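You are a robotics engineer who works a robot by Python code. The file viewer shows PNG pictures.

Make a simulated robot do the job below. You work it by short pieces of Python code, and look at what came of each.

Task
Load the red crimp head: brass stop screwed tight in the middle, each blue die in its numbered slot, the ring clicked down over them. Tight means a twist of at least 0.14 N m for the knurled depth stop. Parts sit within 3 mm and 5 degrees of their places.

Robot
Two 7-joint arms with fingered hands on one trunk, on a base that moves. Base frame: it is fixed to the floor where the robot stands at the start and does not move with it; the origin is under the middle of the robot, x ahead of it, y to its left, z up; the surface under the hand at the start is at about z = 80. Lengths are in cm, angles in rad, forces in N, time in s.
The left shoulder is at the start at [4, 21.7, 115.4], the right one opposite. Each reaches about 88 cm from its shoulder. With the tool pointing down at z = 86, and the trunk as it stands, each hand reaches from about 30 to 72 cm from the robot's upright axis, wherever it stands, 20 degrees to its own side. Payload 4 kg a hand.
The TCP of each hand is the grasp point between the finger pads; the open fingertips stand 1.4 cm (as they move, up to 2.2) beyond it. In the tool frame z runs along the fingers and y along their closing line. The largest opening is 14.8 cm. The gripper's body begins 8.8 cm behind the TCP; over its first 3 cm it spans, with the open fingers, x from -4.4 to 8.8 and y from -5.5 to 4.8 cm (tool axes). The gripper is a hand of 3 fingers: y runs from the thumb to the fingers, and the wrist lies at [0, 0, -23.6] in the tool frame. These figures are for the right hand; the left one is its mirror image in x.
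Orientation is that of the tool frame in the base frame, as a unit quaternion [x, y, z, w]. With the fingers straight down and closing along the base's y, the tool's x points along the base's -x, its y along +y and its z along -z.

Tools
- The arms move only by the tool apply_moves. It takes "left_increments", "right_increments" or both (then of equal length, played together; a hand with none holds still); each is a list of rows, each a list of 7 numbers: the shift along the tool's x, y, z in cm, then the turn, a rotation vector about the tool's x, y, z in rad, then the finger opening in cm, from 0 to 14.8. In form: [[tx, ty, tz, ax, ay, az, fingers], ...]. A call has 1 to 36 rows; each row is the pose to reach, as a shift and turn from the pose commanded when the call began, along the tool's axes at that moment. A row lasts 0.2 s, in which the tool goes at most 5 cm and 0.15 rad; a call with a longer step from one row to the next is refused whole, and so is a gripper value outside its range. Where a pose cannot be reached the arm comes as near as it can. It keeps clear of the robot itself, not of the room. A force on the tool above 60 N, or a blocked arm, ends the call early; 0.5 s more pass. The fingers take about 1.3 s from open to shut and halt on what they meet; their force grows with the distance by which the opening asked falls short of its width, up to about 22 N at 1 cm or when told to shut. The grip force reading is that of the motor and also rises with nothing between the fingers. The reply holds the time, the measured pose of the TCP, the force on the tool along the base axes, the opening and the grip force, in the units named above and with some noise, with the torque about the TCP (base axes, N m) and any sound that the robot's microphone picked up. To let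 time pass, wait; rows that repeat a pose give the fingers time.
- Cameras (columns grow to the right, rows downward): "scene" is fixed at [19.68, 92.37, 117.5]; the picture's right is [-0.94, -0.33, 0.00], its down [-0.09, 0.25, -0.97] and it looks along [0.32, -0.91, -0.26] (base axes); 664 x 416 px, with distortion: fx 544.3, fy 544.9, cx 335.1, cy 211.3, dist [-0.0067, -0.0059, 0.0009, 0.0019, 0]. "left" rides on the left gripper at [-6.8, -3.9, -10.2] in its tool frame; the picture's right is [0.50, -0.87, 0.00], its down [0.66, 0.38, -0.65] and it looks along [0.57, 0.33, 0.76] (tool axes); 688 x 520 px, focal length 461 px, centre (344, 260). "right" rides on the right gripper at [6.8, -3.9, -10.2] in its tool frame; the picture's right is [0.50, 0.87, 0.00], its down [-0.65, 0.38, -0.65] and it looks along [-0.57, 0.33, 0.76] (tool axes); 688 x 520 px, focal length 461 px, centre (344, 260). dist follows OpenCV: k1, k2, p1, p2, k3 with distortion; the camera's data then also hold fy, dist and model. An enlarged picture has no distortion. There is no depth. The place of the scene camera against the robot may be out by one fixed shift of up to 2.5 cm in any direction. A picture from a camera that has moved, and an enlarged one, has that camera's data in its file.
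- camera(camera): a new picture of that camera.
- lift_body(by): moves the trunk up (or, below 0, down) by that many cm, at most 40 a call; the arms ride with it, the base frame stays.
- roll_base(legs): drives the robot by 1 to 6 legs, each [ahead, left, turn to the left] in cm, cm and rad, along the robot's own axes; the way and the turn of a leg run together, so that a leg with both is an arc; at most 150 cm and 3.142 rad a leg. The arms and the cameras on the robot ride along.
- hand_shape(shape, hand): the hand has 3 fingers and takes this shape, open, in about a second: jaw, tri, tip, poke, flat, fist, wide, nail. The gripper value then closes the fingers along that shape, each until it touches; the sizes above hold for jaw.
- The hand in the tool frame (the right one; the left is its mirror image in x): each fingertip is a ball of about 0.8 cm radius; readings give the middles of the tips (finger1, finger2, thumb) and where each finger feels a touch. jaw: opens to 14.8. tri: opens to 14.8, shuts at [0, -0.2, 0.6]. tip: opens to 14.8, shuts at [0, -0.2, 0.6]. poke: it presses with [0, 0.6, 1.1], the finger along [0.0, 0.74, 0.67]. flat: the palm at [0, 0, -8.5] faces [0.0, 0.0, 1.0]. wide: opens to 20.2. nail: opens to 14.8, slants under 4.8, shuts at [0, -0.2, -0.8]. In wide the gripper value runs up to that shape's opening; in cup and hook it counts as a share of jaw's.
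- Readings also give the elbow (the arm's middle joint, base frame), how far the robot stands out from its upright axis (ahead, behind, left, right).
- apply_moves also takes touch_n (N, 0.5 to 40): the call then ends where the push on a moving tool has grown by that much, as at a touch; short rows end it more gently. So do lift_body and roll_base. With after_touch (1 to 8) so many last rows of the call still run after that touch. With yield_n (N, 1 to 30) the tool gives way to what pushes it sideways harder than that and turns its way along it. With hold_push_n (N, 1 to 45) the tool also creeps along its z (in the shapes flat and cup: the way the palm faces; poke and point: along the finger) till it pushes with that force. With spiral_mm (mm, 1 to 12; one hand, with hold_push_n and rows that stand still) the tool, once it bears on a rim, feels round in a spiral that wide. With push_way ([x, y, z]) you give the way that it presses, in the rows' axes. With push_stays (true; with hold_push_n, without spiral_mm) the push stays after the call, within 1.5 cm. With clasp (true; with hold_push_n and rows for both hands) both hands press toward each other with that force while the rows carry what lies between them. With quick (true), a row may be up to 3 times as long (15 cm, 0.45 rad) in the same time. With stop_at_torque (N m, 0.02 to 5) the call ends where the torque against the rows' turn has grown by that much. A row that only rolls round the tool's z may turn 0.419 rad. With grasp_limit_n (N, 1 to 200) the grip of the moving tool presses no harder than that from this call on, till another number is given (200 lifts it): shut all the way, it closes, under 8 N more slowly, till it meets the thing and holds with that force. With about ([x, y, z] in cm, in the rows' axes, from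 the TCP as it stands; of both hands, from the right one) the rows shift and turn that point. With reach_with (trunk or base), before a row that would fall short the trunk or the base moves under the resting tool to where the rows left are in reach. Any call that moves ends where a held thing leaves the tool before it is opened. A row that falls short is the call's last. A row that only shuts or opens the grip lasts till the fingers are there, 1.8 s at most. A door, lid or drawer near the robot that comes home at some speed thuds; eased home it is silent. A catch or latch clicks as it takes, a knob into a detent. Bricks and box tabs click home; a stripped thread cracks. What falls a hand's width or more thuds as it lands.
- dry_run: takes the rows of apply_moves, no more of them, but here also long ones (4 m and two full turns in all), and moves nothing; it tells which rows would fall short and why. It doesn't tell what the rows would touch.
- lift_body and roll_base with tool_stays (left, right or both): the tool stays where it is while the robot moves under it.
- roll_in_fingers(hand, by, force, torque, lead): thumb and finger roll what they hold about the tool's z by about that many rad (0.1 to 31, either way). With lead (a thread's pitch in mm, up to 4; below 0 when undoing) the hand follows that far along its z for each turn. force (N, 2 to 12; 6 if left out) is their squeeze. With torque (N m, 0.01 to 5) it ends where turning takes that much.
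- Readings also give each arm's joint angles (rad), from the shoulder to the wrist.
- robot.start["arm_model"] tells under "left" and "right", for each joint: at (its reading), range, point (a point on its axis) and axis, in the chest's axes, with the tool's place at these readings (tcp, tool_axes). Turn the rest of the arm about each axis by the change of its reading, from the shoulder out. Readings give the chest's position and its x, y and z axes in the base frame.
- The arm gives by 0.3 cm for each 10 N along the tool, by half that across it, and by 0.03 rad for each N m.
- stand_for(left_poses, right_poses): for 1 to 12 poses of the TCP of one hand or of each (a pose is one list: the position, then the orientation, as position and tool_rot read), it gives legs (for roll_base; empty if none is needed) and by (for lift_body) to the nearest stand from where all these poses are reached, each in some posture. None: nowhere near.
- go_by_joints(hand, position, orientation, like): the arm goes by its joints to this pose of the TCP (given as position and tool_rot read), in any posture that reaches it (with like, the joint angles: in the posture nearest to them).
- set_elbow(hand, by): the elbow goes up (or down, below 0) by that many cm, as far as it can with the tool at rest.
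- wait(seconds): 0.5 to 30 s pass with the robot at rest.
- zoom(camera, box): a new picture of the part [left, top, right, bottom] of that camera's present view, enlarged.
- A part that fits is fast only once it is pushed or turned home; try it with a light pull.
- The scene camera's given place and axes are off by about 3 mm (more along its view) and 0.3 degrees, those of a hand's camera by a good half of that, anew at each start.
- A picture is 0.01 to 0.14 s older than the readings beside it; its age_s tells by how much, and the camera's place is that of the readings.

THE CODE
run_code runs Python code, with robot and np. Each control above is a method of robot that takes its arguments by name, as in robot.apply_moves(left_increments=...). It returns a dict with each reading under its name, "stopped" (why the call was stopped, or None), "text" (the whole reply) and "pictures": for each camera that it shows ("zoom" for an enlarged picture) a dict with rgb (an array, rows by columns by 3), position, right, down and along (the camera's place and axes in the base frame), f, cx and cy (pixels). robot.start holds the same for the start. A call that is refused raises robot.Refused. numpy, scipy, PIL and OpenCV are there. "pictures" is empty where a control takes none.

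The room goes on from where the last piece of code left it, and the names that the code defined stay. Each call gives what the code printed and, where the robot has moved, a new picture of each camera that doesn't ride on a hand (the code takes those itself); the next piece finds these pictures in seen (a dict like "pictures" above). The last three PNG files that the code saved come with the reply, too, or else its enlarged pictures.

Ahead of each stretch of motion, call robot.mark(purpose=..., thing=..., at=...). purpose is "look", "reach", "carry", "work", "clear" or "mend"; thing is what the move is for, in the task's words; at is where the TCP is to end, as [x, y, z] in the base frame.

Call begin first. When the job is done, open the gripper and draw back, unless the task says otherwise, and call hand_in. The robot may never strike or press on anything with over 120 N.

Request:
begin()

```text
The code runs in /workdir/runs/start0.
clock: 0.0
left_position: [36.08, 27.39, 113.57]
left_tool_rot: [0.0, 1.0, 0.0, 0.0]
left_contact_force: [-0.7, 1.0, -0.3]
left_torque: [0.02, 0.02, -0.03]
left_width: 14.8
left_gripper_force: 0.0
left_shape: jaw
left_fingertips: [[-7.07, 4.14, 0.69], [7.16, 4.12, 0.64], [0.01, -8.23, 0.64]]
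left_joint angles: [2.14, 0.983, -1.517, 2.065, -1.922, 2.377, -1.29]
left_elbow: [23.4, 50.57, 127.61]
right_position: [38.1, -3.24, 111.42]
right_tool_rot: [0.0, 1.0, 0.001, -0.001]
right_contact_force: [-0.2, -0.3, 0.7]
right_torque: [0.0, 0.02, 0.01]
right_width: 14.79
right_gripper_force: 0.1
right_shape: jaw
right_fingertips: [[7.15, 4.15, 0.56], [-7.08, 4.09, 0.61], [-0.01, -8.23, 0.62]]
right_joint angles: [1.888, 0.314, -1.295, 1.892, -1.986, 2.283, 2.412]
right_elbow: [37.52, -29.95, 127.28]
trunk travel left (down, up): [-32.5, 18.1]
robot x, y, heading: [0.04, 0.04, -0.004]
stands out: [46.4, 27.6, 57.2, 36.4]
chest position: [0.4, 0.21, 115.31]
chest axes: [[1.0, 0.0, -0.0041], [0.0, 1.0, -0.0012], [0.0041, 0.0012, 1.0]]
at 0 s; pictures: scene
```

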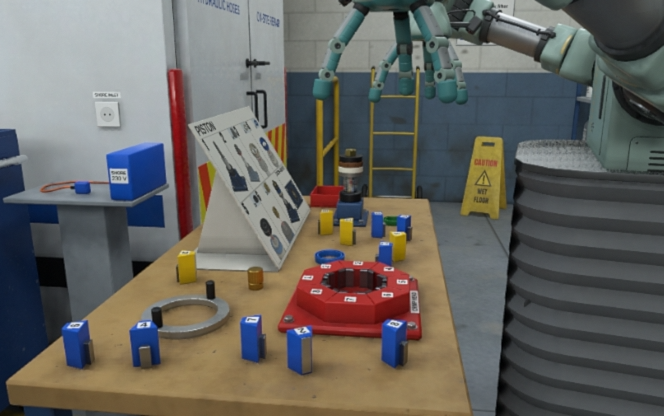

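```python
import numpy as np, cv2
from PIL import Image
print(robot.start.keys())
print(robot.start['text'] if 'text' in robot.start else '')
def save(p,name):
    Image.fromarray(np.asarray(p['rgb']).astype(np.uint8)).save(name)
P={}
for c in ['left','right']:
    r=robot.camera(camera=c)
    P[c]=r['pictures'][c]
    save(P[c],c+'0.png')
    print({k:v for k,v in P[c].items() if k!='rgb'})
r=robot.camera(camera='scene'); P['scene']=r['pictures']['scene']
print({k:v for k,v in P['scene'].items() if k!='rgb'})
print(robot.start['arm_model'])
```

```text
dict_keys(['stopped', 'text', 'clock', 'left_position', 'left_tool_rot', 'left_contact_force', 'left_torque', 'left_width', 'left_gripper_force', 'left_shape', 'left_fingertips', 'left_joint angles', 'left_elbow', 'right_position', 'right_tool_rot', 'right_contact_force', 'right_torque', 'right_width', 'right_gripper_force', 'right_shape', 'right_fingertips', 'right_joint angles', 'right_elbow', 'trunk travel left (down, up)', 'robot x, y, heading', 'stands out', 'chest position', 'chest axes', 'pictures', 'arm_model'])
clock: 0.0
left_position: [36.08, 27.39, 113.57]
left_tool_rot: [0.0, 1.0, 0.0, 0.0]
left_contact_force: [-0.7, 1.0, -0.3]
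left_torque: [0.02, 0.02, -0.03]
left_width: 14.8
left_gripper_force: 0.0
left_shape: jaw
left_fingertips: [[-7.07, 4.14, 0.69], [7.16, 4.12, 0.64], [0.01, -8.23, 0.64]]
left_joint angles: [2.14, 0.983, -1.517, 2.065, -1.922, 2.377, -1.29]
left_elbow: [23.4, 50.57, 127.61]
right_position: [38.1, -3.24, 111.42]
right_tool_rot: [0.0, 1.0, 0.001, -0.001]
right_contact_force: [-0.2, -0.3, 0.7]
right_torque: [0.0, 0.02, 0.01]
right_width: 14.79
right_gripper_force: 0.1
right_shape: jaw
right_fingertips: [[7.15, 4.15, 0.56], [-7.08, 4.09, 0.61], [-0.01, -8.23, 0.62]]
right_joint angles: [1.888, 0.314, -1.295, 1.892, -1.986, 2.283, 2.412]
right_elbow: [37.52, -29.95, 127.28]
trunk travel left (down, up): [-32.5, 18.1]
robot x, y, heading: [0.04, 0.04, -0.004]
stands out: [46.4, 27.6, 57.2, 36.4]
chest position: [0.4, 0.21, 115.31]
chest axes: [[1.0, 0.0, -0.0041], [0.0, 1.0, -0.0012], [0.0041, 0.0012, 1.0]]
{'position': array([ 42.82,  23.56, 123.95]), 'right': array([-0.5003, -0.8658,  0.0034]), 'down': array([-0.6534,  0.3801,  0.6546]), 'along': array([-0.5681,  0.3253, -0.7559]), 'f': 461.1, 'cx': 344.0, 'cy': 260.0, 'age_s': 0.095}
{'position': array([ 31.33,  -7.47, 121.61]), 'right': array([-0.5006,  0.8657,  0.0013]), 'down': array([0.6564, 0.3785, 0.6526]), 'along': array([ 0.5644,  0.3275, -0.7577]), 'f': 461.1, 'cx': 344.0, 'cy': 260.0, 'age_s': 0.1}
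{'position': array([ 19.68,  92.37, 117.5 ]), 'right': array([-0.9446, -0.3283,  0.    ]), 'down': array([-0.0856,  0.2462, -0.9654]), 'along': array([ 0.3169, -0.9119, -0.2607]), 'f': 544.3, 'cx': 335.1, 'cy': 211.3, 'fy': 544.9, 'dist': array([-0.0067, -0.0059,  0.0009,  0.0019,  0.    ]), 'model': 'radial', 'age_s': 0.097}
{'left': {'at': [2.13995, 0.98262, -1.51739, 2.06507, -1.92178, 2.37679, -1.29067], 'range': [[-1.15192, 2.96706], [-0.40143, 2.56563], [-2.56563, 2.56563], [0.03491, 2.51327], [-2.86234, 2.86234], [-2.86234, 2.86234], [-3.00197, 3.00197]], 'point': [[3.53, 14.51, 0.11], [3.53, 21.52, 0.12], [8.64, 30.63, 3.43], [22.57, 50.23, 12.63], [28.03, 43.79, 16.73], [34.98, 27.12, 22.25], [35.02, 27.13, 16.75]], 'axis': [[0.0, -1.0, -0.0012], [-0.5423, -0.001, 0.8402], [-0.4661, -0.8317, -0.3018], [0.5788, -0.0286, -0.815], [-0.3679, 0.8827, -0.2923], [0.2354, 0.8314, 0.5034], [-0.0077, -0.0016, 1.0]], 'slides': [False, False, False, False, False, False, False], 'tcp': [35.16, 27.16, -1.31], 'tool_axes': [[-1.0, -0.0002, -0.0077], [-0.0002, 1.0, 0.0017], [0.0077, 0.0016, -1.0]]}, 'right': {'at': [1.88845, 0.31451, -1.29451, 1.89176, -1.98706, 2.28376, 2.41135], 'range': [[-1.15192, 2.96706], [-0.40143, 2.56563], [-2.56563, 2.56563], [0.03491, 2.51327], [-2.86234, 2.86234], [-2.86234, 2.86234], [-3.00197, 3.00197]], 'point': [[3.53, -14.77, 0.08], [3.53, -21.79, 0.07], [13.42, -25.18, 3.36], [37.07, -30.35, 12.1], [38.96, -21.79, 15.44], [37.1, -3.55, 19.99], [37.13, -3.54, 14.49]], 'axis': [[0.0, -1.0, -0.0012], [0.3162, 0.0011, -0.9487], [0.9021, -0.3098, 0.3003], [-0.3842, -0.2604, 0.8857], [-0.0985, 0.9655, 0.2411], [-0.6418, 0.5783, -0.5036], [0.0068, 0.0016, -1.0]], 'slides': [False, False, False, False, False, False, False], 'tcp': [37.26, -3.51, -3.57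], 'tool_axes': [[-1.0, -0.0001, -0.0068], [-0.0001, 1.0, 0.0016], [0.0068, 0.0016, -1.0]]}}
at 0 s; pictures: left0.png, right0.png
```

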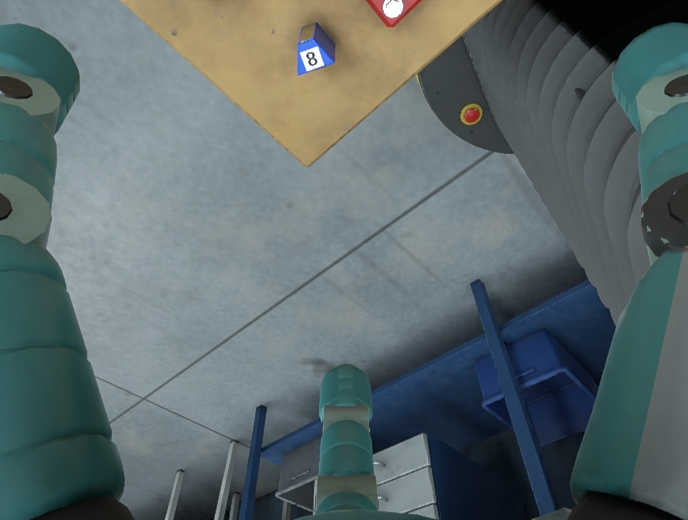

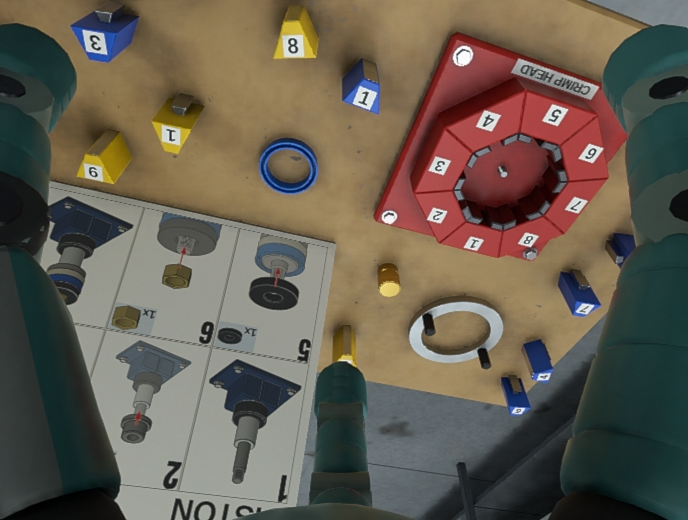

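```python
Z={}
def zoom(cam,box,name=None):
    r=robot.zoom(camera=cam,box=box)
    p=r['pictures']['zoom']
    if name: save(p,name+'.png'); Z[name]=p
    return p
p=zoom('right',[370,20,650,280],'r_head')
print(p['rgb'].shape,{k:v for k,v in p.items() if k!='rgb'})
p=zoom('scene',[265,235,435,345],'s_head')
print(p['rgb'].shape,{k:v for k,v in p.items() if k!='rgb'})
p=zoom('scene',[50,240,290,390],'s_ring')
```

```text
(520, 688, 3) {'position': array([ 31.33,  -7.47, 121.61]), 'right': array([-0.5006,  0.8657,  0.0013]), 'down': array([0.6564, 0.3785, 0.6526]), 'along': array([ 0.5644,  0.3275, -0.7577]), 'f': 922.2, 'cx': 12.0, 'cy': 480.0, 'age_s': 0.1}
(415, 664, 3) {'position': array([ 19.68,  92.37, 117.5 ]), 'right': array([-0.9446, -0.3283,  0.    ]), 'down': array([-0.0856,  0.2462, -0.9654]), 'along': array([ 0.3169, -0.9119, -0.2607]), 'f': 2054.7, 'cx': 276.1, 'cy': -89.3, 'age_s': 0.097}
at 0 s; pictures: r_head.png, s_head.png, s_ring.png
```

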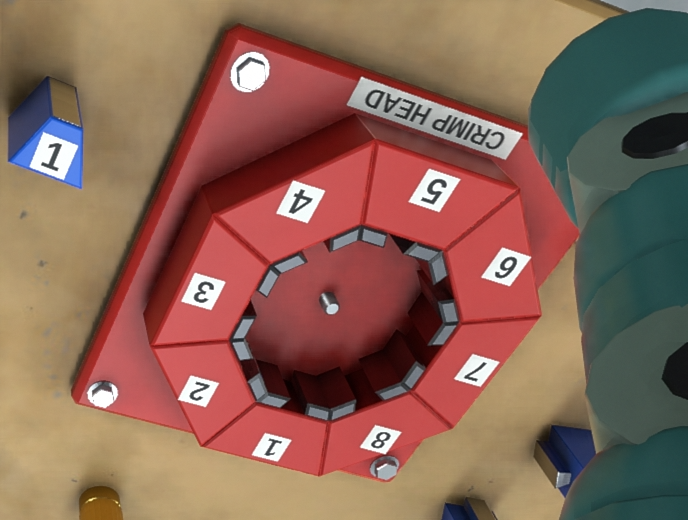

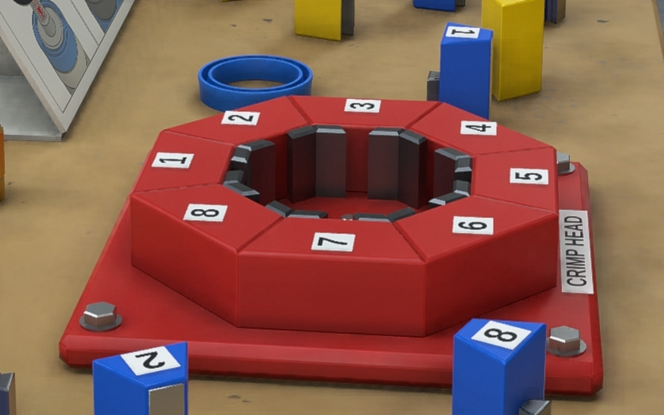

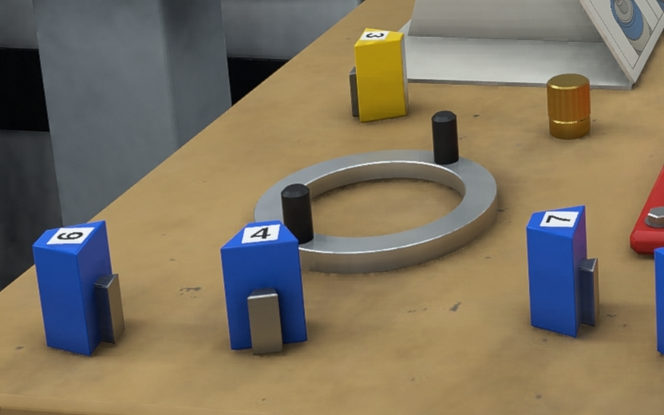

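```python
p=zoom('scene',[230,300,420,385],'s_dies')
p=zoom('scene',[305,195,430,275],'s_far')
p=zoom('right',[440,115,580,245],'r_in')
```

```text
at 0 s; pictures: s_dies.png, s_far.png, r_in.png
```

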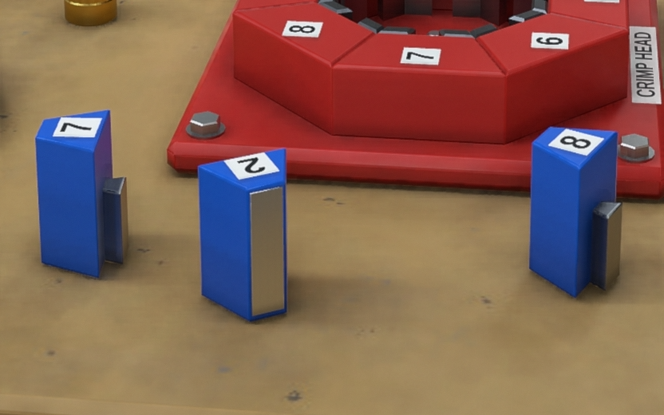

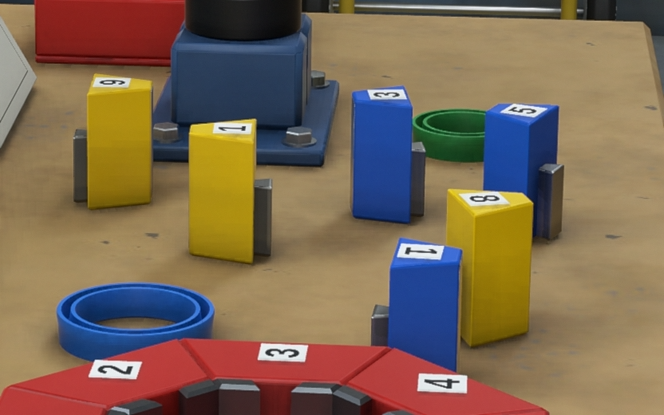

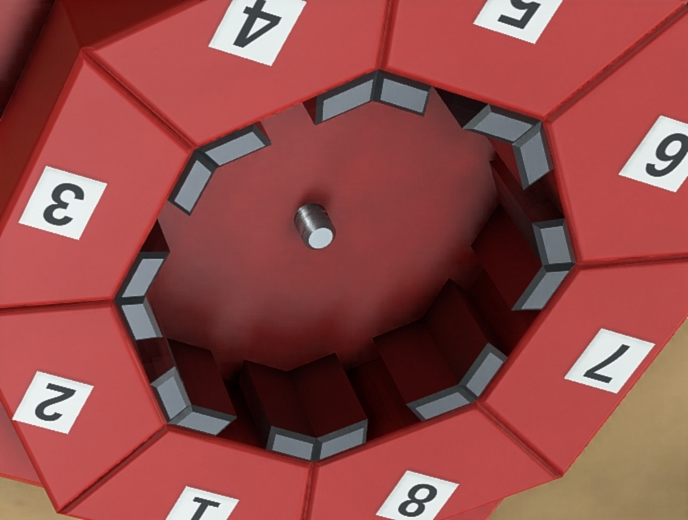

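```python
p=zoom('right',[365,250,535,385],'r_ring')
p=zoom('right',[480,220,650,430],'r_dies')
p=zoom('left',[260,0,420,100],'l_8')
```

```text
at 0 s; pictures: r_ring.png, r_dies.png, l_8.png
```

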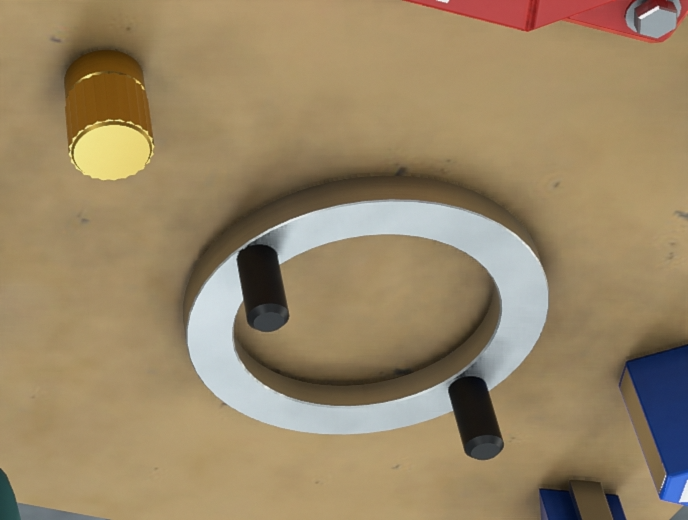

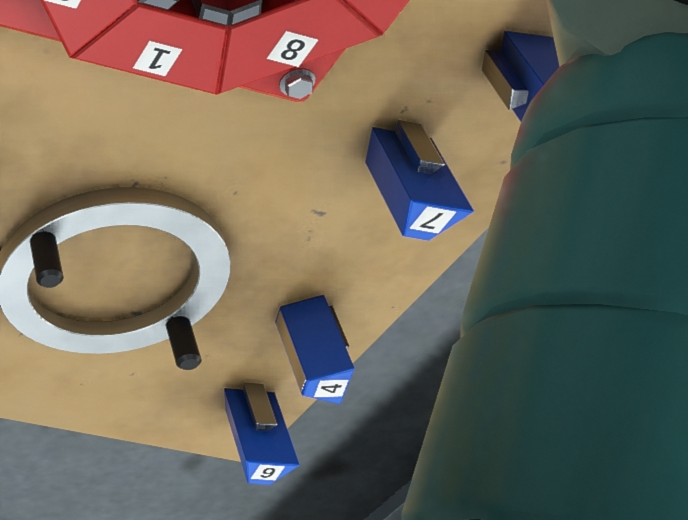

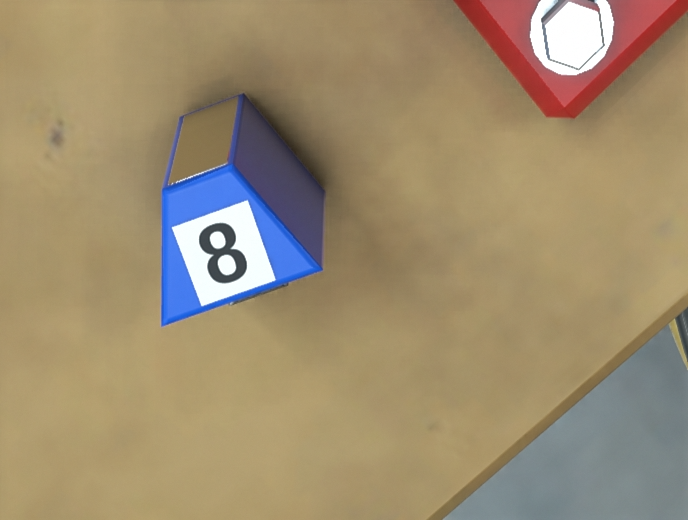

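```python
def ray(p,u,v):
    f=p['f']; fy=p.get('fy',f)
    x=(u-p['cx'])/f; y=(v-p['cy'])/fy
    if 'dist' in p and p['dist'] is not None:
        K=np.array([[f,0,p['cx']],[0,fy,p['cy']],[0,0,1]])
        x,y=cv2.undistortPoints(np.array([[[u,v]]],float),K,np.array(p['dist'])).ravel()
    d=x*np.array(p['right'])+y*np.array(p['down'])+np.array(p['along'])
    return np.array(p['position'],float),d/np.linalg.norm(d)
def onz(p,u,v,z):
    o,d=ray(p,u,v); return o+d*(z-o[2])/d[2]
def proj(p,X):
    X=np.atleast_2d(X)-np.array(p['position'])
    c=np.stack([X@np.array(p['right']),X@np.array(p['down']),X@np.array(p['along'])],1)
    return np.stack([c[:,0]/c[:,2]*p['f']+p['cx'],c[:,1]/c[:,2]*p.get('fy',p['f'])+p['cy']],1)
def tri(obs):
    A=np.zeros((3,3));b=np.zeros(3);rs=[]
    for p,u,v in obs:
        o,d=ray(p,u,v);M=np.eye(3)-np.outer(d,d);A+=M;b+=M@o;rs.append((o,M))
    X=np.linalg.solve(A,b)
    return X,[np.linalg.norm(M@(X-o)) for o,M in rs]
np.set_printoptions(precision=2,suppress=True,linewidth=150)
print('bolt 1/8',tri([(Z['r_head'],385,468),(Z['s_head'],100,309)]))
print('label7',tri([(Z['r_head'],477,371),(Z['s_head'],333,242)]))
print('label3',tri([(Z['r_head'],203,292),(Z['s_head'],362,105)]))
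print('label1',tri([(Z['r_head'],271,447),(Z['s_head'],172,160)]))
print('label5',tri([(Z['r_head'],434,190),(Z['s_head'],529,176)]))
print('die1',tri([(Z['r_head'],53,156),(Z['s_head'],461,31)]))
print('die7',tri([(Z['r_dies'],432,220),(Z['s_dies'],77,127)]))
print('die8',tri([(Z['l_8'],224,253),(Z['s_dies'],576,141)]))
print('bolt 6',tri([(Z['l_8'],574,36),(Z['s_head'],565,334)]))
print('die6',tri([(Z['r_dies'],267,472),(Z['s_ring'],71,235)]))
print('stop',tri([(Z['r_ring'],111,151),(Z['s_ring'],568,80)]))
```

```text
bolt 1/8 (array([49.46, 26.97, 82.44]), [np.float64(0.04962877884133441), np.float64(0.04962877884132458)])
label7 (array([41.38, 23.86, 85.19]), [np.float64(0.17882617508771628), np.float64(0.17882617508771737)])
label3 (array([44.44,  9.95, 85.41]), [np.float64(0.16990360511350255), np.float64(0.16990360511350028)])
label1 (array([49.96, 18.47, 85.24]), [np.float64(0.018253510839900604), np.float64(0.018253510839908536)])
label5 (array([35.88, 15.28, 85.28]), [np.float64(0.32069351051547756), np.float64(0.3206935105154949)])
die1 (array([42.28,  0.84, 86.24]), [np.float64(0.20625247074770478), np.float64(0.20625247074771452)])
die7 (array([50.83, 35.32, 85.72]), [np.float64(0.051222010899057924), np.float64(0.05122201089907579)])
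die8 (array([33.4 , 31.41, 86.15]), [np.float64(0.41566445588882955), np.float64(0.41566445588883477)])
bolt 6 (array([32.6 , 24.36, 82.89]), [np.float64(0.4447214122004549), np.float64(0.44472141220045075)])
die6 (array([70.81, 44.36, 85.65]), [np.float64(0.32733694149617415), np.float64(0.32733694149619685)])
stop (array([60.61, 15.46, 84.12]), [np.float64(0.1163077543640505), np.float64(0.11630775436407778)])
at 0 s; pictures: none, as the robot has not moved
```

```python
def zoom_px(cam,u,v,s,name=None,dosave=True):
    W,H=(664,416) if cam=='scene' else (688,520)
    w,h=W/s,H/s
    l=min(max(u-w/2,0),W-w); t=min(max(v-h/2,0),H-h)
    r=robot.zoom(camera=cam,box=[float(l),float(t),float(l+w),float(t+h)])
    p=r['pictures']['zoom']
    if name:
        Z[name]=p
        if dosave: save(p,name+'.png')
    return p
for n,(u,v) in dict(s6=(78,345),s4=(145,345),s7=(253,338),s2=(300,351),s8=(395,343),s1=(385,255),s3=(378,225),s5=(404,227),sstop=(256,278)).items():
    zoom_px('scene',u,v,6,n,False)
for n,(u,v) in dict(r1=(362,85),r3=(105,35),r7=(580,293),r4=(538,360),r6=(515,395),rstop=(388,280),r2=(620,250)).items():
    zoom_px('right',u,v,6,n,False)
zoom_px('left',316,48,6,'l8',False)
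def mosaic(names,fn,cols=2):
    ims=[np.asarray(Z[n]['rgb']).astype(np.uint8) for n in names]
    h=max(i.shape[0] for i in ims); w=max(i.shape[1] for i in ims)
    rows=(len(ims)+cols-1)//cols
    M=np.zeros((h*rows,w*cols,3),np.uint8)
    for k,i in enumerate(ims):
        M[(k//cols)*h:(k//cols)*h+i.shape[0],(k%cols)*w:(k%cols)*w+i.shape[1]]=i
    Image.fromarray(M).save(fn)
save(Z['s4'],'s4.png');save(Z['s8'],'s8.png');save(Z['r1'],'r1.png')
for n in ['s4','s8','r1']: print(Z[n]['rgb'].shape,Z[n]['f'],Z[n]['cx'],Z[n]['cy'])
```

```text
(415, 664, 3) 3238.5 1467.4 -589.0
(415, 664, 3) 3257.8 -26.0 -579.7
(520, 688, 3) 2768.1 235.9 1310.6
at 0 s; pictures: s4.png, s8.png, r1.png
```

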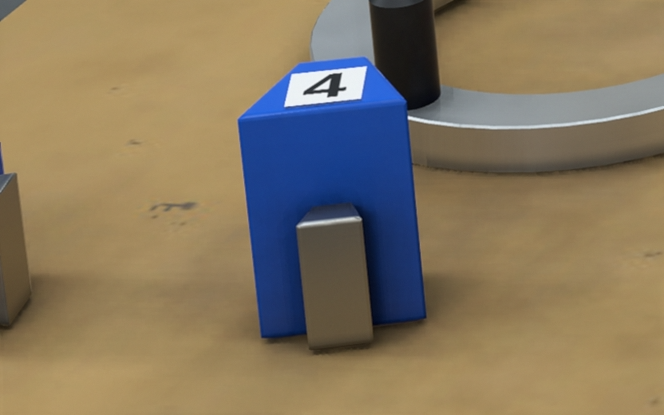

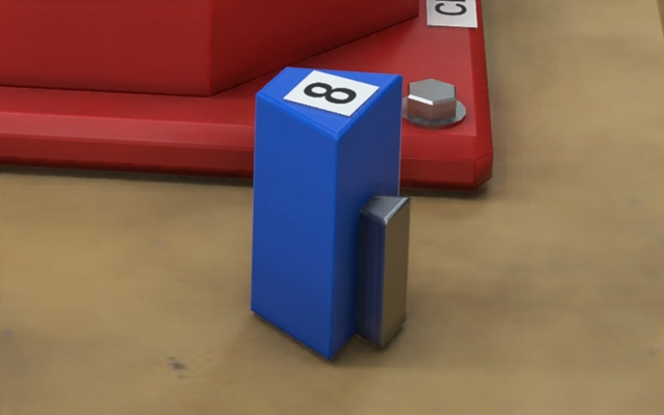

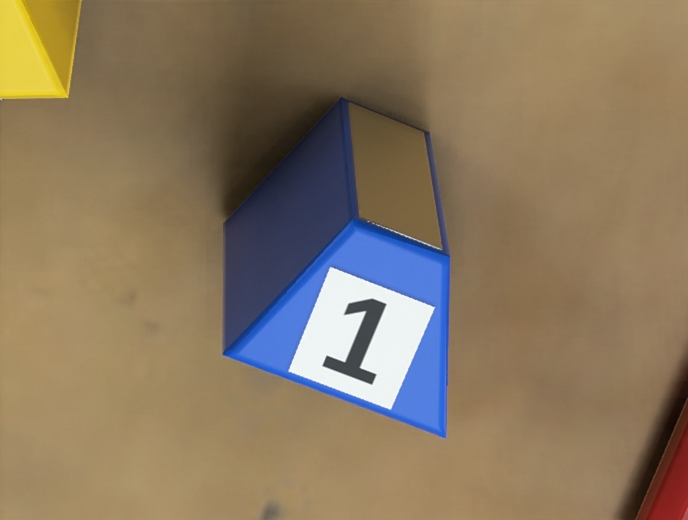

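```python
for n in ['s1','s7','r7']: save(Z[n],n+'.png')
```

```text
at 0 s; pictures: s1.png, s7.png, r7.png
```

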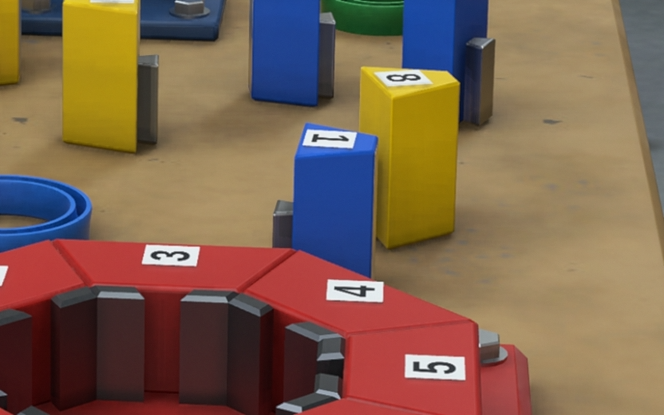

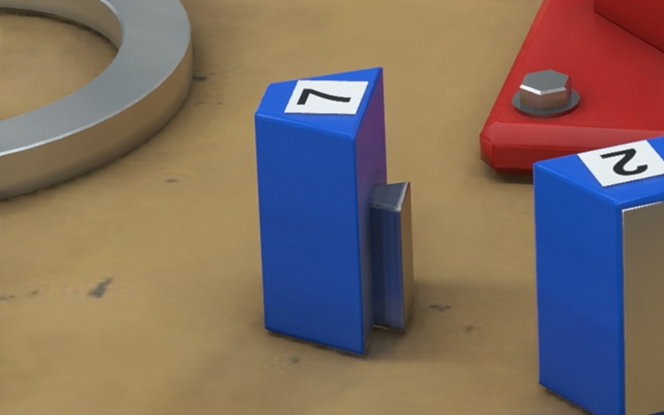

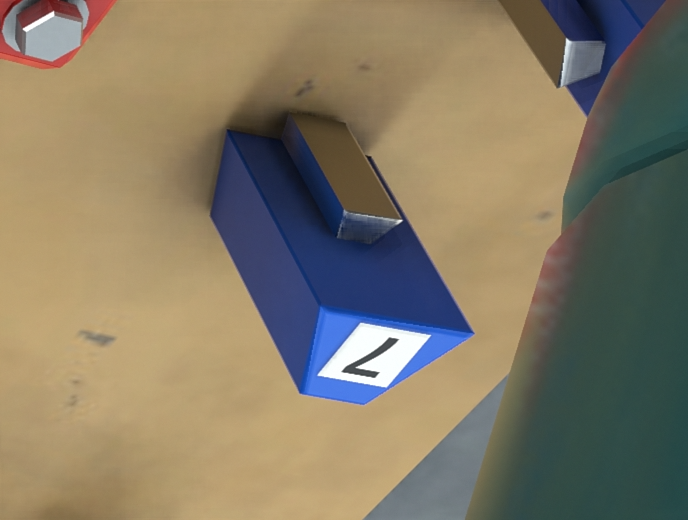

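```python
for n in ['l8','r3','s3']: save(Z[n],n+'.png')
```

```text
at 0 s; pictures: l8.png, r3.png, s3.png
```

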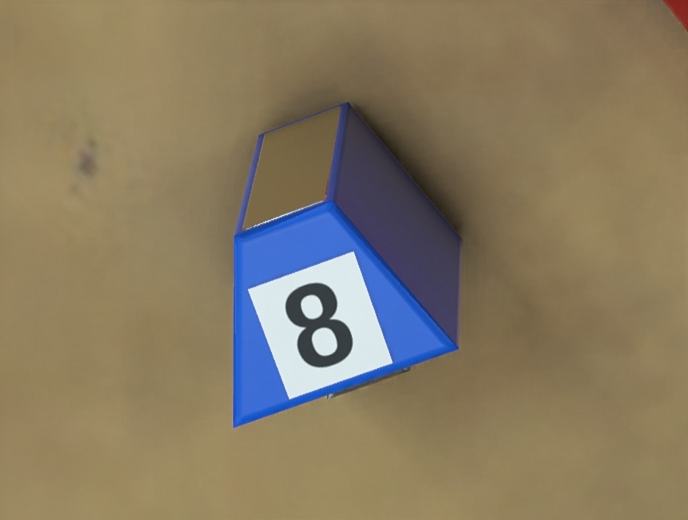

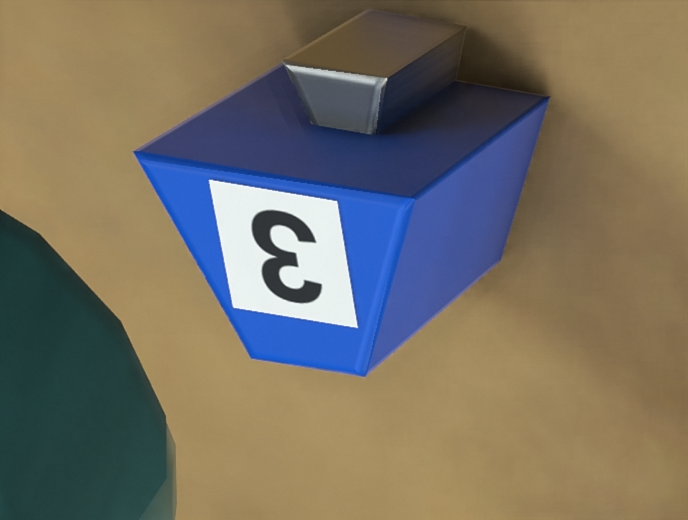

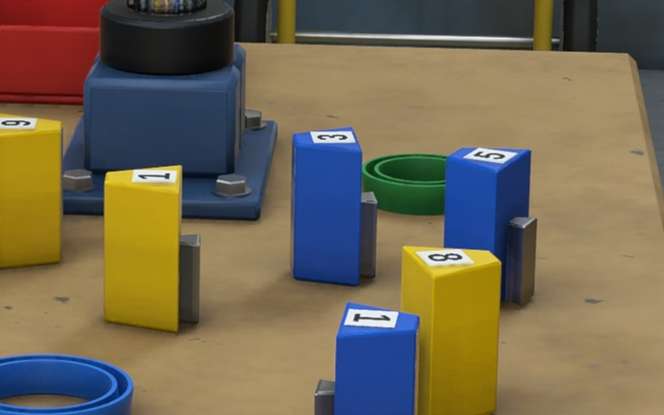

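```python
for n in ['s6','r6','r4']: save(Z[n],n+'.png')
```

```text
at 0 s; pictures: s6.png, r6.png, r4.png
```

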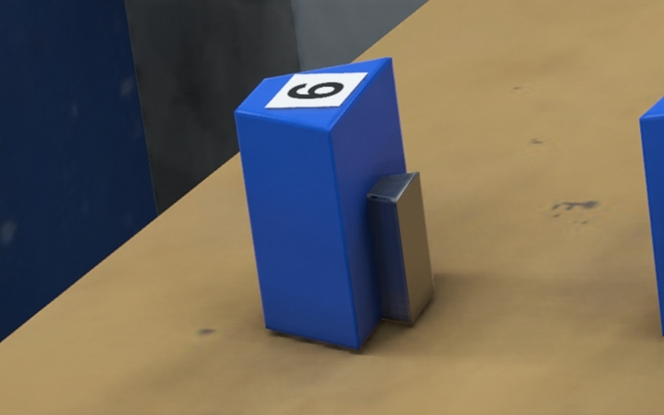

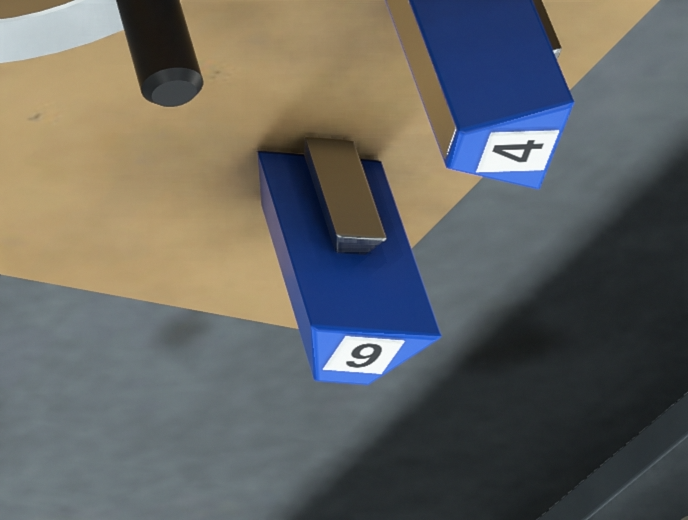

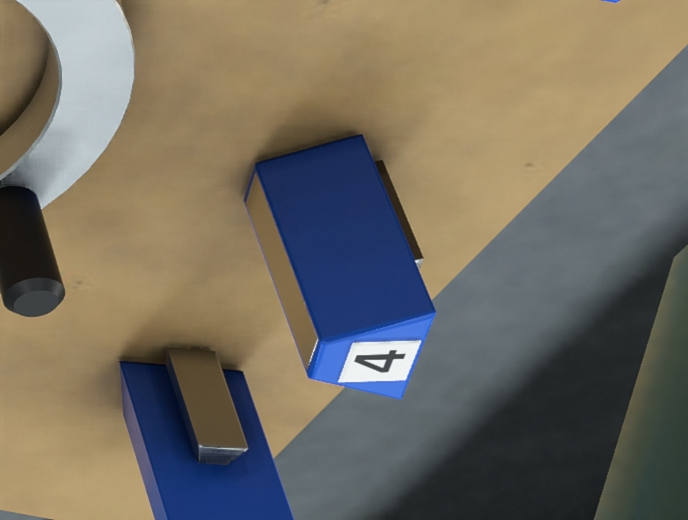

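```python
for n in ['s2','s5','sstop']: save(Z[n],n+'.png')
```

```text
at 0 s; pictures: s2.png, s5.png, sstop.png
```

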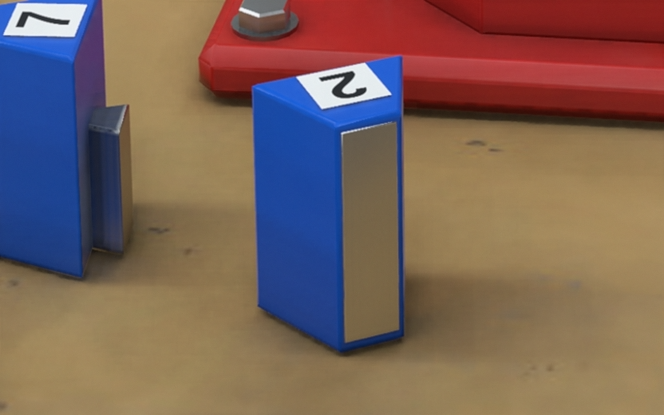

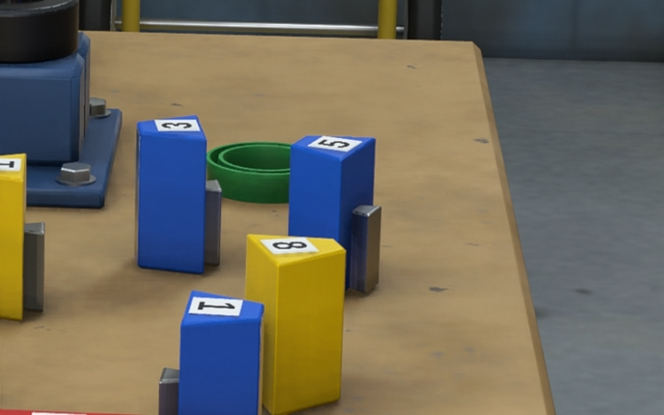

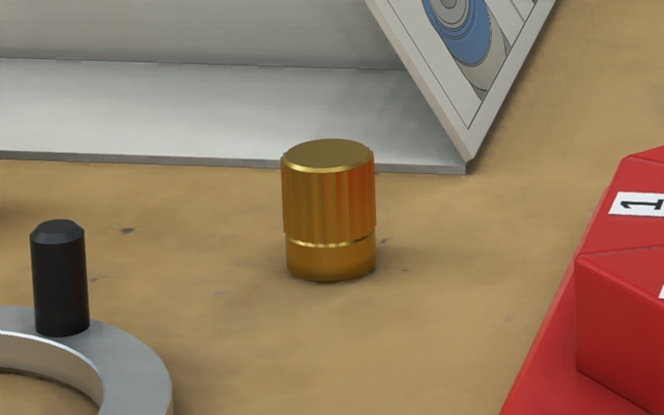

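```python
from scipy.optimize import least_squares
from scipy.spatial.transform import Rotation as Rot
obsD={
('r1',1):dict(BLt=(223,354),BRt=(445,437),FLt=(356,218),FRt=(449,256),BLb=(224,224),FLb=(342,97),FRb=(429,131)),
('l8',8):dict(BLt=(234,428),BRt=(458,349),FLt=(235,236),FRt=(333,201),FLb=(259,135),FRb=(348,102),BRb=(461,238)),
('r3',3):dict(BLt=(414,199),BRt=(134,152),FLt=(366,376),FRt=(251,358),BLb=(549,97),FLb=(501,262),OLt=(387,78),ORt=(284,62),ILt=(376,134),IRt=(311,125),OLb=(466,26),ORb=(370,10)),
('r7',7):dict(BLt=(474,334),BRt=(320,306),FLt=(364,404),FRt=(300,393),BRb=(227,129),FRb=(210,214),BLb=(371,156),OLt=(402,220),ORt=(343,209),ORb=(288,113),OLb=(346,122)),
('s7',7):dict(BLt=(356,137),BRt=(383,67),FLt=(255,114),FRt=(269,84),BLb=(364,354),FLb=(265,329)),
('s8',8):dict(BLt=(336,138),BRt=(403,75),FLt=(256,95),FRt=(286,67),BLb=(331,361),FLb=(251,310)),
('s4',4):dict(BLt=(238,118),BRt=(406,100),FLt=(299,63),FRt=(366,57),BLb=(261,338),BRb=(426,319),OLt=(297,224),ORt=(362,218),OLb=(308,349),ORb=(373,343)),
('r4',4):dict(BLt=(402,398),BRt=(436,312),FLt=(307,377),FRt=(319,340),BRb=(362,134),FRb=(256,163),FLb=(244,201)),
('s6',6):dict(BLt=(330,130),BRt=(391,57),FLt=(235,111),FRt=(265,79),BLb=(359,350),FLb=(266,328)),
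('r6',6):dict(BLt=(441,336),BRt=(312,326),FLt=(370,384),FRt=(314,380),BRb=(258,151),BLb=(381,161)),
('s2',2):dict(FLt=(402,113),FRt=(336,126),BRt=(252,86),BLt=(402,56),FRb=(340,351),FLb=(404,336),BRb=(258,306)),
('s3',3):dict(BLt=(362,151),BRt=(352,127),FLt=(296,145),FRt=(293,133),BLb=(359,285),FLb=(294,278)),
('s5',5):dict(BLt=(342,159),BRt=(376,138),FLt=(290,146),FRt=(303,136)),
('s1',1):dict(BLt=(306,123),BRt=(295,156),FLt=(378,137),FRt=(374,151)),
}
# head corners: index k = corner between sector k and k+1
obsH={
('r_head','o'):{4:(376,141),5:(519,190),6:(541,316),7:(453,427),8:(323,476),1:(203,445),2:(152,346),3:(216,215)},
('s_head','o'):{8:(131,194),7:(238,254),6:(427,262),5:(558,213),4:(556,148),3:(445,103),2:(290,96),1:(163,130)},
('r_in','i'):{4:(379,69),5:(545,121),6:(577,265),7:(478,403),8:(314,463),1:(166,425),2:(115,301),3:(195,147)},
}
obsP={'bolt6':[('l_8',574,36),('s_head',565,334)],'bolt8':[('r_head',385,468),('s_head',100,309)],
      'stop':[('r_ring',111,151),('sstop',328,154)],'peg1':[('r_ring',267,320),('s_ring',444,115)],'peg2':[('r_ring',483,449),('s_ring',295,189)]}
def die_local(k,S):
    W,w,D,H,fo,fi,fd,fh=S
    a={'B':0,'F':D,'O':-fd,'I':0}[k[0]]
    b={'B':W,'F':w,'O':fo,'I':fi}[k[0]]/2*(1 if k[1]=='L' else -1)
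    z=0 if k[2]=='b' else (H if k[0] in 'BF' else fh)
    return np.array([a,b,z])
def Rz(t): return np.array([[np.cos(t),-np.sin(t),0],[np.sin(t),np.cos(t),0],[0,0,1]])
def corr(p,c):
    q=dict(p); R=Rot.from_rotvec(c[3:]).as_matrix()
    q['position']=np.array(p['position'])+c[:3]
    for k in ['right','down','along']: q[k]=R@np.array(p[k])
    return q
def unpack(x):
    d=dict(s=x[0:6],r=x[6:12],l=x[12:18],zt=x[18],S=x[19:27],dies=x[27:51].reshape(8,3),head=x[51:57],pts=x[57:].reshape(-1,3))
    return d
def res(x):
    d=unpack(x); R=[]
    for (n,i),o in obsD.items():
        p=corr(Z[n],d[n[0]]); X,Y,T=d['dies'][i-1]
        for k,uv in o.items():
            R+=list((proj(p,Rz(T)@die_local(k,d['S'])+[X,Y,d['zt']])[0]-uv)/1.5)
    hx,hy,hz,ht,Ro,Ri=d['head']
    for (n,w),o in obsH.items():
        p=corr(Z[n],d[n[0]])
        for k,uv in o.items():
            a=ht-(k-0.5)*np.pi/4; r=Ro if w=='o' else Ri
            R+=list((proj(p,[hx+r*np.cos(a),hy+r*np.sin(a),hz])[0]-uv)/1.5)
    for X,(k,o) in zip(d['pts'],obsP.items()):
        for n,u,v in o: R+=list((proj(corr(Z[n],d[n[0]]),X)[0]-(u,v))/2)
    R+=[(d['pts'][0,2]-d['pts'][1,2])/0.01]
    R+=list(d['s'][:3]/1.3)+list(d['s'][3:]/0.005)
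    for c in 'rl': R+=list(d[c][:3]/0.17)+list(d[c][3:]/0.003)
    return np.array(R)
x0=np.r_[np.zeros(18),80.8,2.9,1.2,2.1,5,1.1,0.7,0.6,3,
  np.array([[43,1,np.pi],[44,38,1.9],[43,-18,0.3],[61,44,-1.3],[37,-18,-0.3],[70,44,0.3],[50,35,0.3],[33,31,-0.2]]).ravel(),
  42.9,16.9,85.3,0.22,9.5,4.8,[32.6,24.4,82.5,49.5,27,82.5,60.6,15.5,84,62,22,84,66,31,84]]
sol=least_squares(res,x0,loss='soft_l1')
B=unpack(sol.x)
np.set_printoptions(precision=3,suppress=True,linewidth=150)
for k,v in B.items(): print(k,v)
print(np.sqrt(np.mean(sol.fun**2)),np.abs(sol.fun).max())
cov=np.linalg.inv(sol.jac.T@sol.jac); sd=unpack(np.sqrt(np.diag(cov)))
print(sd['zt'],sd['head'],sd['dies'])
```

```text
s [ 0.495  0.252 -1.602 -0.001  0.     0.004]
r [-0.173  0.051  0.09  -0.001  0.001  0.   ]
l [ 0.152 -0.056 -0.067 -0.002 -0.002  0.   ]
zt 79.5786511125527
S [3.297 1.398 2.306 5.048 1.269 0.804 0.708 2.863]
dies [[ 43.645   1.447   3.301]
 [ 44.571  36.536   2.334]
 [ 48.456 -18.792   0.363]
 [ 62.616  43.107  -0.994]
 [ 42.473 -17.819  -0.142]
 [ 70.239  45.017   0.389]
 [ 50.198  36.28    0.297]
 [ 32.809  31.836  -0.201]]
head [43.259 17.852 83.916  0.221  9.064  5.415]
pts [[32.926 24.361 81.383]
 [49.835 28.087 81.383]
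 [61.236 16.229 82.835]
 [64.703 24.656 83.387]
 [66.525 35.565 83.363]]
0.5202548343567092 2.186644549140889
0.3899718641859318 [0.212 0.174 0.358 0.003 0.074 0.046] [[0.216 0.15  0.006]
 [0.222 0.279 0.01 ]
 [0.245 0.252 0.005]
 [0.298 0.337 0.008]
 [0.233 0.275 0.026]
 [0.343 0.356 0.009]
 [0.237 0.282 0.006]
 [0.212 0.244 0.005]]
at 0 s; pictures: none, as the robot has not moved
```

```python
cs=corr(P['scene'],B['s']); cr=corr(P['right'],B['r']); cl=corr(P['left'],B['l'])
zt=B['zt']
print('table', onz(cl,309,165,zt),onz(cl,503,0,zt),onz(cl,122,0,zt),onz(cs,429,200,zt),onz(cs,470,410,zt),onz(cs,7,380,zt))
print('board base',onz(cs,279,270,zt),onz(cs,196,268,zt),onz(cs,311,208,zt),onz(cr,335,243,zt))
print('board top',tri([(cs,190,124),(cr,296,540)]))
print('yellow8',onz(cr,295,45,zt+5),'y1',onz(cr,172,135,zt+5),'y6',onz(cr,95,173,zt+5),'y3',onz(cs,187,252,zt+5))
print('bluering',onz(cr,289,166,zt+1),'green',onz(cs,392,219,zt+1),'lub',onz(cs,350,226,zt),onz(cs,367,226,zt),onz(cs,333,226,zt))
def Rtool(th): return np.array([[-np.sin(th),np.cos(th),0],[np.cos(th),np.sin(th),0],[0,0,-1]]).T
def quat(th): return Rot.from_matrix(Rtool(th)).as_quat().tolist()
print(quat(np.pi/2))
hx,hy,hz,ht=B['head'][:4]
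def slot_th(k): return ht-(k-1)*np.pi/4+np.pi
def grasp_xy(i):
    X,Y,T=B['dies'][i-1]; return np.array([X+1.1*np.cos(T),Y+1.1*np.sin(T)]),T
L=[];R_=[]
for i in [2,4,6,7,8]:
    g,T=grasp_xy(i); L.append([g[0],g[1],85]+quat(T)); L.append([hx,hy,92]+quat(slot_th(i)))
L.append([61.2,16.2,82.5]+quat(np.pi/2)); L.append([65.6,30.1,81.4]+quat(np.pi/2))
for i in [1,3,5]:
    g,T=grasp_xy(i); R_.append([g[0],g[1],85]+quat(T)); R_.append([hx,hy,92]+quat(slot_th(i)))
print(robot.stand_for(left_poses=[[float(a) for a in l] for l in L])['text'])
print(robot.stand_for(right_poses=[[float(a) for a in l] for l in R_])['text'])
```

```text
table [23.408 38.932 79.579] [28.376 16.013 79.579] [44.663 44.144 79.579] [ 44.347 -54.986  79.579] [23.457 38.928 79.579] [76.337 51.561 79.579]
board base [60.941  7.692 79.579] [75.903 11.907 79.579] [ 72.061 -35.877  79.579] [60.68   8.519 79.579]
board top (array([ 74.612,  12.6  , 106.159]), [np.float64(0.027041651615296206), np.float64(0.02704165161530096)])
yellow8 [41.985 -5.384 84.579] y1 [ 53.84  -11.329  84.579] y6 [ 61.012 -16.331  84.579] y3 [74.058 16.907 84.579]
bluering [53.704 -0.662 80.579] green [ 48.674 -29.197  80.579] lub [ 57.313 -23.535  79.579] [ 53.57  -24.859  79.579] [ 61.056 -22.211  79.579]
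[3.061616997868383e-17, 1.0, 0.0, 0.0]
legs: [[7.5, 7.5, 0.0], [0.0, 0.0, -0.524]]
by: -30.0
legs: [[0.0, 7.5, 0.0]]
by: 0.0
at 0 s; pictures: scene
```

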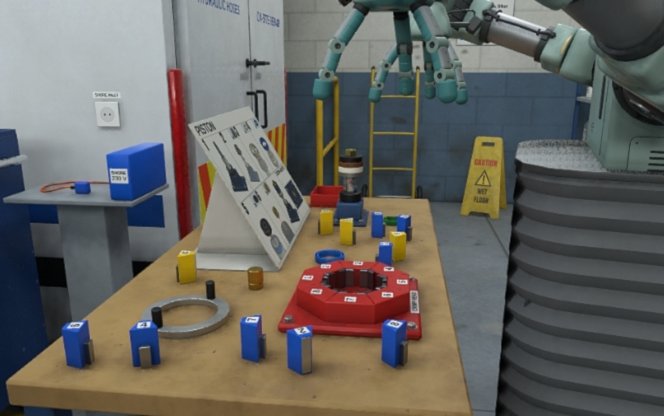

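```python
p=zoom('scene',[440,100,664,416],'s_ped')
p=zoom('left',[380,0,688,330],'l_ped')
AM=robot.start['arm_model']
def fk(side,q,chest_p,chest_R):
    m=AM[side]; R=np.eye(3); t=np.zeros(3); pts=[]
    for j in range(7):
        a=np.array(m['axis'][j]); a=a/np.linalg.norm(a); p=np.array(m['point'][j])
        pts.append(chest_p+chest_R@(R@p+t))
        Rj=Rot.from_rotvec(a*(q[j]-m['at'][j])).as_matrix()
        t=t+R@(p-Rj@p); R=R@Rj
    return chest_p+chest_R@(R@np.array(m['tcp'])+t), chest_R@R@np.array(m['tool_axes']).T, np.array(pts)
def ik(side,X,Rt,q0,cp,cR,w=0.02):
    rg=np.array(AM[side]['range'])
    q0=np.clip(q0,rg[:,0]+0.031,rg[:,1]-0.031)
    def f(q):
        p,R,_=fk(side,q,cp,cR)
        return np.r_[p-X,20*Rot.from_matrix(R@Rt.T).as_rotvec(),w*(q-q0)]
    s=least_squares(f,q0,bounds=(rg[:,0]+0.03,rg[:,1]-0.03))
    return s.x,np.linalg.norm(s.fun[:6])
cp=np.array([0.4,0.21,115.31]); cR=np.eye(3)
for side in ['left','right']:
    print(fk(side,AM[side]['at'],cp,cR)[0])
q0=np.array(AM['left']['at'])
for X in [[61.2,16.2,82.5],[43.3,17.9,90],[33.9,31.6,85],[63.2,42.2,85],[65.6,30.1,81]]:
    q,e=ik('left',np.array(X),Rtool(np.pi/2),q0,cp,cR); print(X,q,e)
```

```text
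[ 35.56  27.37 114.  ]
[ 37.66  -3.3  111.74]
[61.2, 16.2, 82.5] [ 1.427  0.371 -1.621  1.089 -2.16   1.706 -1.365] 4.801128362765179e-05
[43.3, 17.9, 90] [ 1.506  0.731 -1.552  2.036 -2.236  1.91  -0.883] 2.1622194428455883e-05
[33.9, 31.6, 85] [ 1.482  1.214 -1.741  2.317 -2.276  1.688 -0.962] 3.465567186413951e-05
[63.2, 42.2, 85] [ 1.475  0.6   -1.656  0.627 -2.027  1.717 -2.07 ] 0.00017914263207455025
[65.6, 30.1, 81] [ 1.408  0.397 -1.631  0.613 -2.052  1.653 -1.849] 0.00017799544682224212
at 0 s; pictures: s_ped.png, l_ped.png
```

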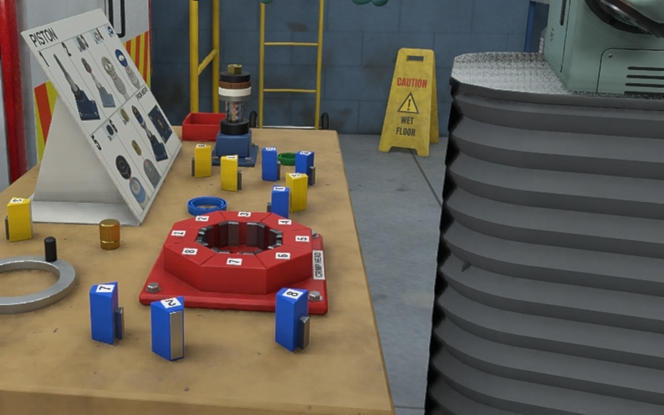

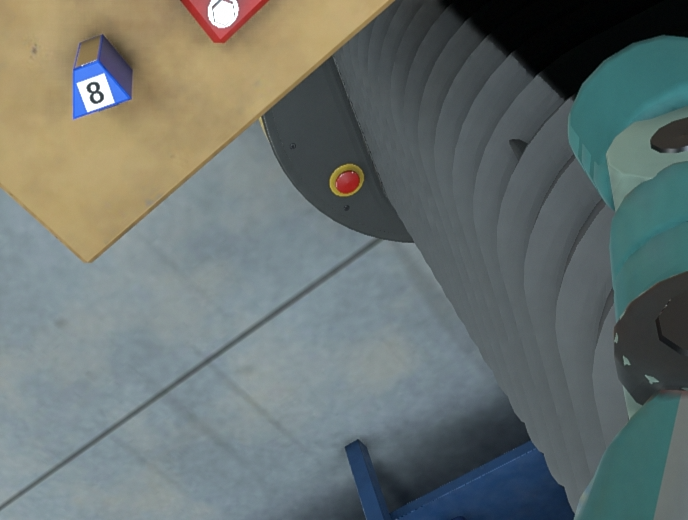

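```python
def evalstand(bx,by,h,dz=0,verbose=False):
    cR=Rz(h); cp=np.array([bx,by,115.31+dz])+cR@np.array([0.9,0.2,0])
    out={}
    TL={'stop':[61.2,16.2,82.5],'head':[43.3,17.9,86],'ring':[65.6,30.1,81]}
    for i in [2,4,6,7,8]: TL[i]=list(grasp_xy(i)[0])+[85]
    TR={'rhead':[43.3,17.9,86]}
    for i in [1,3,5]: TR[i]=list(grasp_xy(i)[0])+[85]
    for side,T in [('left',TL),('right',TR)]:
        for k,X in T.items():
            q,e=ik(side,np.array(X),Rtool(np.pi/2 if side=='left' else np.pi/2),np.array(AM[side]['at']),cp,cR)
            out[k]=(q,e)
    return out
for st in [(-1,9,-0.5),(-2,14,-0.4),(-3,18,-0.35),(-2,13,-0.5),(-3,18,-0.5)]:
    o=evalstand(*st); print(st,'edge',31.3-(st[0]*0.976+st[1]*0.217))
    print('  ',{k:(round(float(v[0][3]),2),round(float(v[0][6]),2),round(float(v[1]),1)) for k,v in o.items()})
```

```text
(-1, 9, -0.5) edge 30.323
   {'stop': (1.59, -0.94, 0.0), 'head': (2.34, -0.42, 0.0), 'ring': (1.39, -1.28, 0.0), 2: (2.28, -1.05, 0.0), 4: (1.42, -1.53, 0.0), 6: (0.81, -1.93, 0.0), 7: (2.02, -1.11, 0.0), 8: (2.48, -0.87, 3.5), 'rhead': (1.37, 2.28, 4.3), 1: (1.46, 2.1, 0.0), 3: (1.13, 1.57, 0.0), 5: (1.48, 1.77, 0.0)}
(-2, 14, -0.4) edge 30.214000000000002
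   {'stop': (1.37, -1.0, 0.0), 'head': (2.17, -0.47, 0.0), 'ring': (1.23, -1.29, 0.0), 2: (2.24, -0.82, 0.0), 4: (1.36, -1.46, 0.0), 6: (0.7, -1.9, 0.0), 7: (1.96, -0.99, 0.0), 8: (2.48, -0.27, 2.2), 'rhead': (1.24, 2.18, 0.0), 1: (1.57, 2.09, 0.0), 3: (1.16, 1.51, 0.0), 5: (1.5, 1.69, 0.0)}
(-3, 18, -0.35) edge 30.322
   {'stop': (1.16, -1.06, 0.0), 'head': (2.02, -0.51, 0.0), 'ring': (1.08, -1.32, 0.0), 2: (2.18, -0.76, 0.0), 4: (1.29, -1.43, 0.0), 6: (0.54, -1.92, 0.0), 7: (1.89, -0.95, 0.0), 8: (2.48, 0.03, 0.7), 'rhead': (1.34, 2.17, 0.0), 1: (1.6, 2.03, 0.0), 3: (1.11, 1.41, 0.0), 5: (1.46, 1.6, 0.0)}
(-2, 13, -0.5) edge 30.431
   {'stop': (1.49, -0.94, 0.0), 'head': (2.26, -0.41, 0.0), 'ring': (1.34, -1.25, 0.0), 2: (2.29, -0.88, 0.0), 4: (1.43, -1.45, 0.0), 6: (0.83, -1.86, 0.0), 7: (2.02, -1.0, 0.0), 8: (2.48, -0.49, 3.3), 'rhead': (1.29, 2.16, 2.3), 1: (1.46, 2.03, 0.0), 3: (1.02, 1.44, 0.0), 5: (1.4, 1.65, 0.0)}
(-3, 18, -0.5) edge 30.322
   {'stop': (1.36, -0.95, 0.0), 'head': (2.15, -0.41, 0.0), 'ring': (1.27, -1.22, 0.0), 2: (2.28, -0.72, 0.0), 4: (1.43, -1.37, 0.0), 6: (0.84, -1.77, 0.0), 7: (2.0, -0.89, 0.0), 8: (2.48, -0.15, 2.6), 'rhead': (1.17, 2.05, 0.0), 1: (1.44, 1.93, 0.0), 3: (0.84, 1.25, 0.0), 5: (1.27, 1.49, 0.0)}
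at 0 s; pictures: none, as the robot has not moved
```

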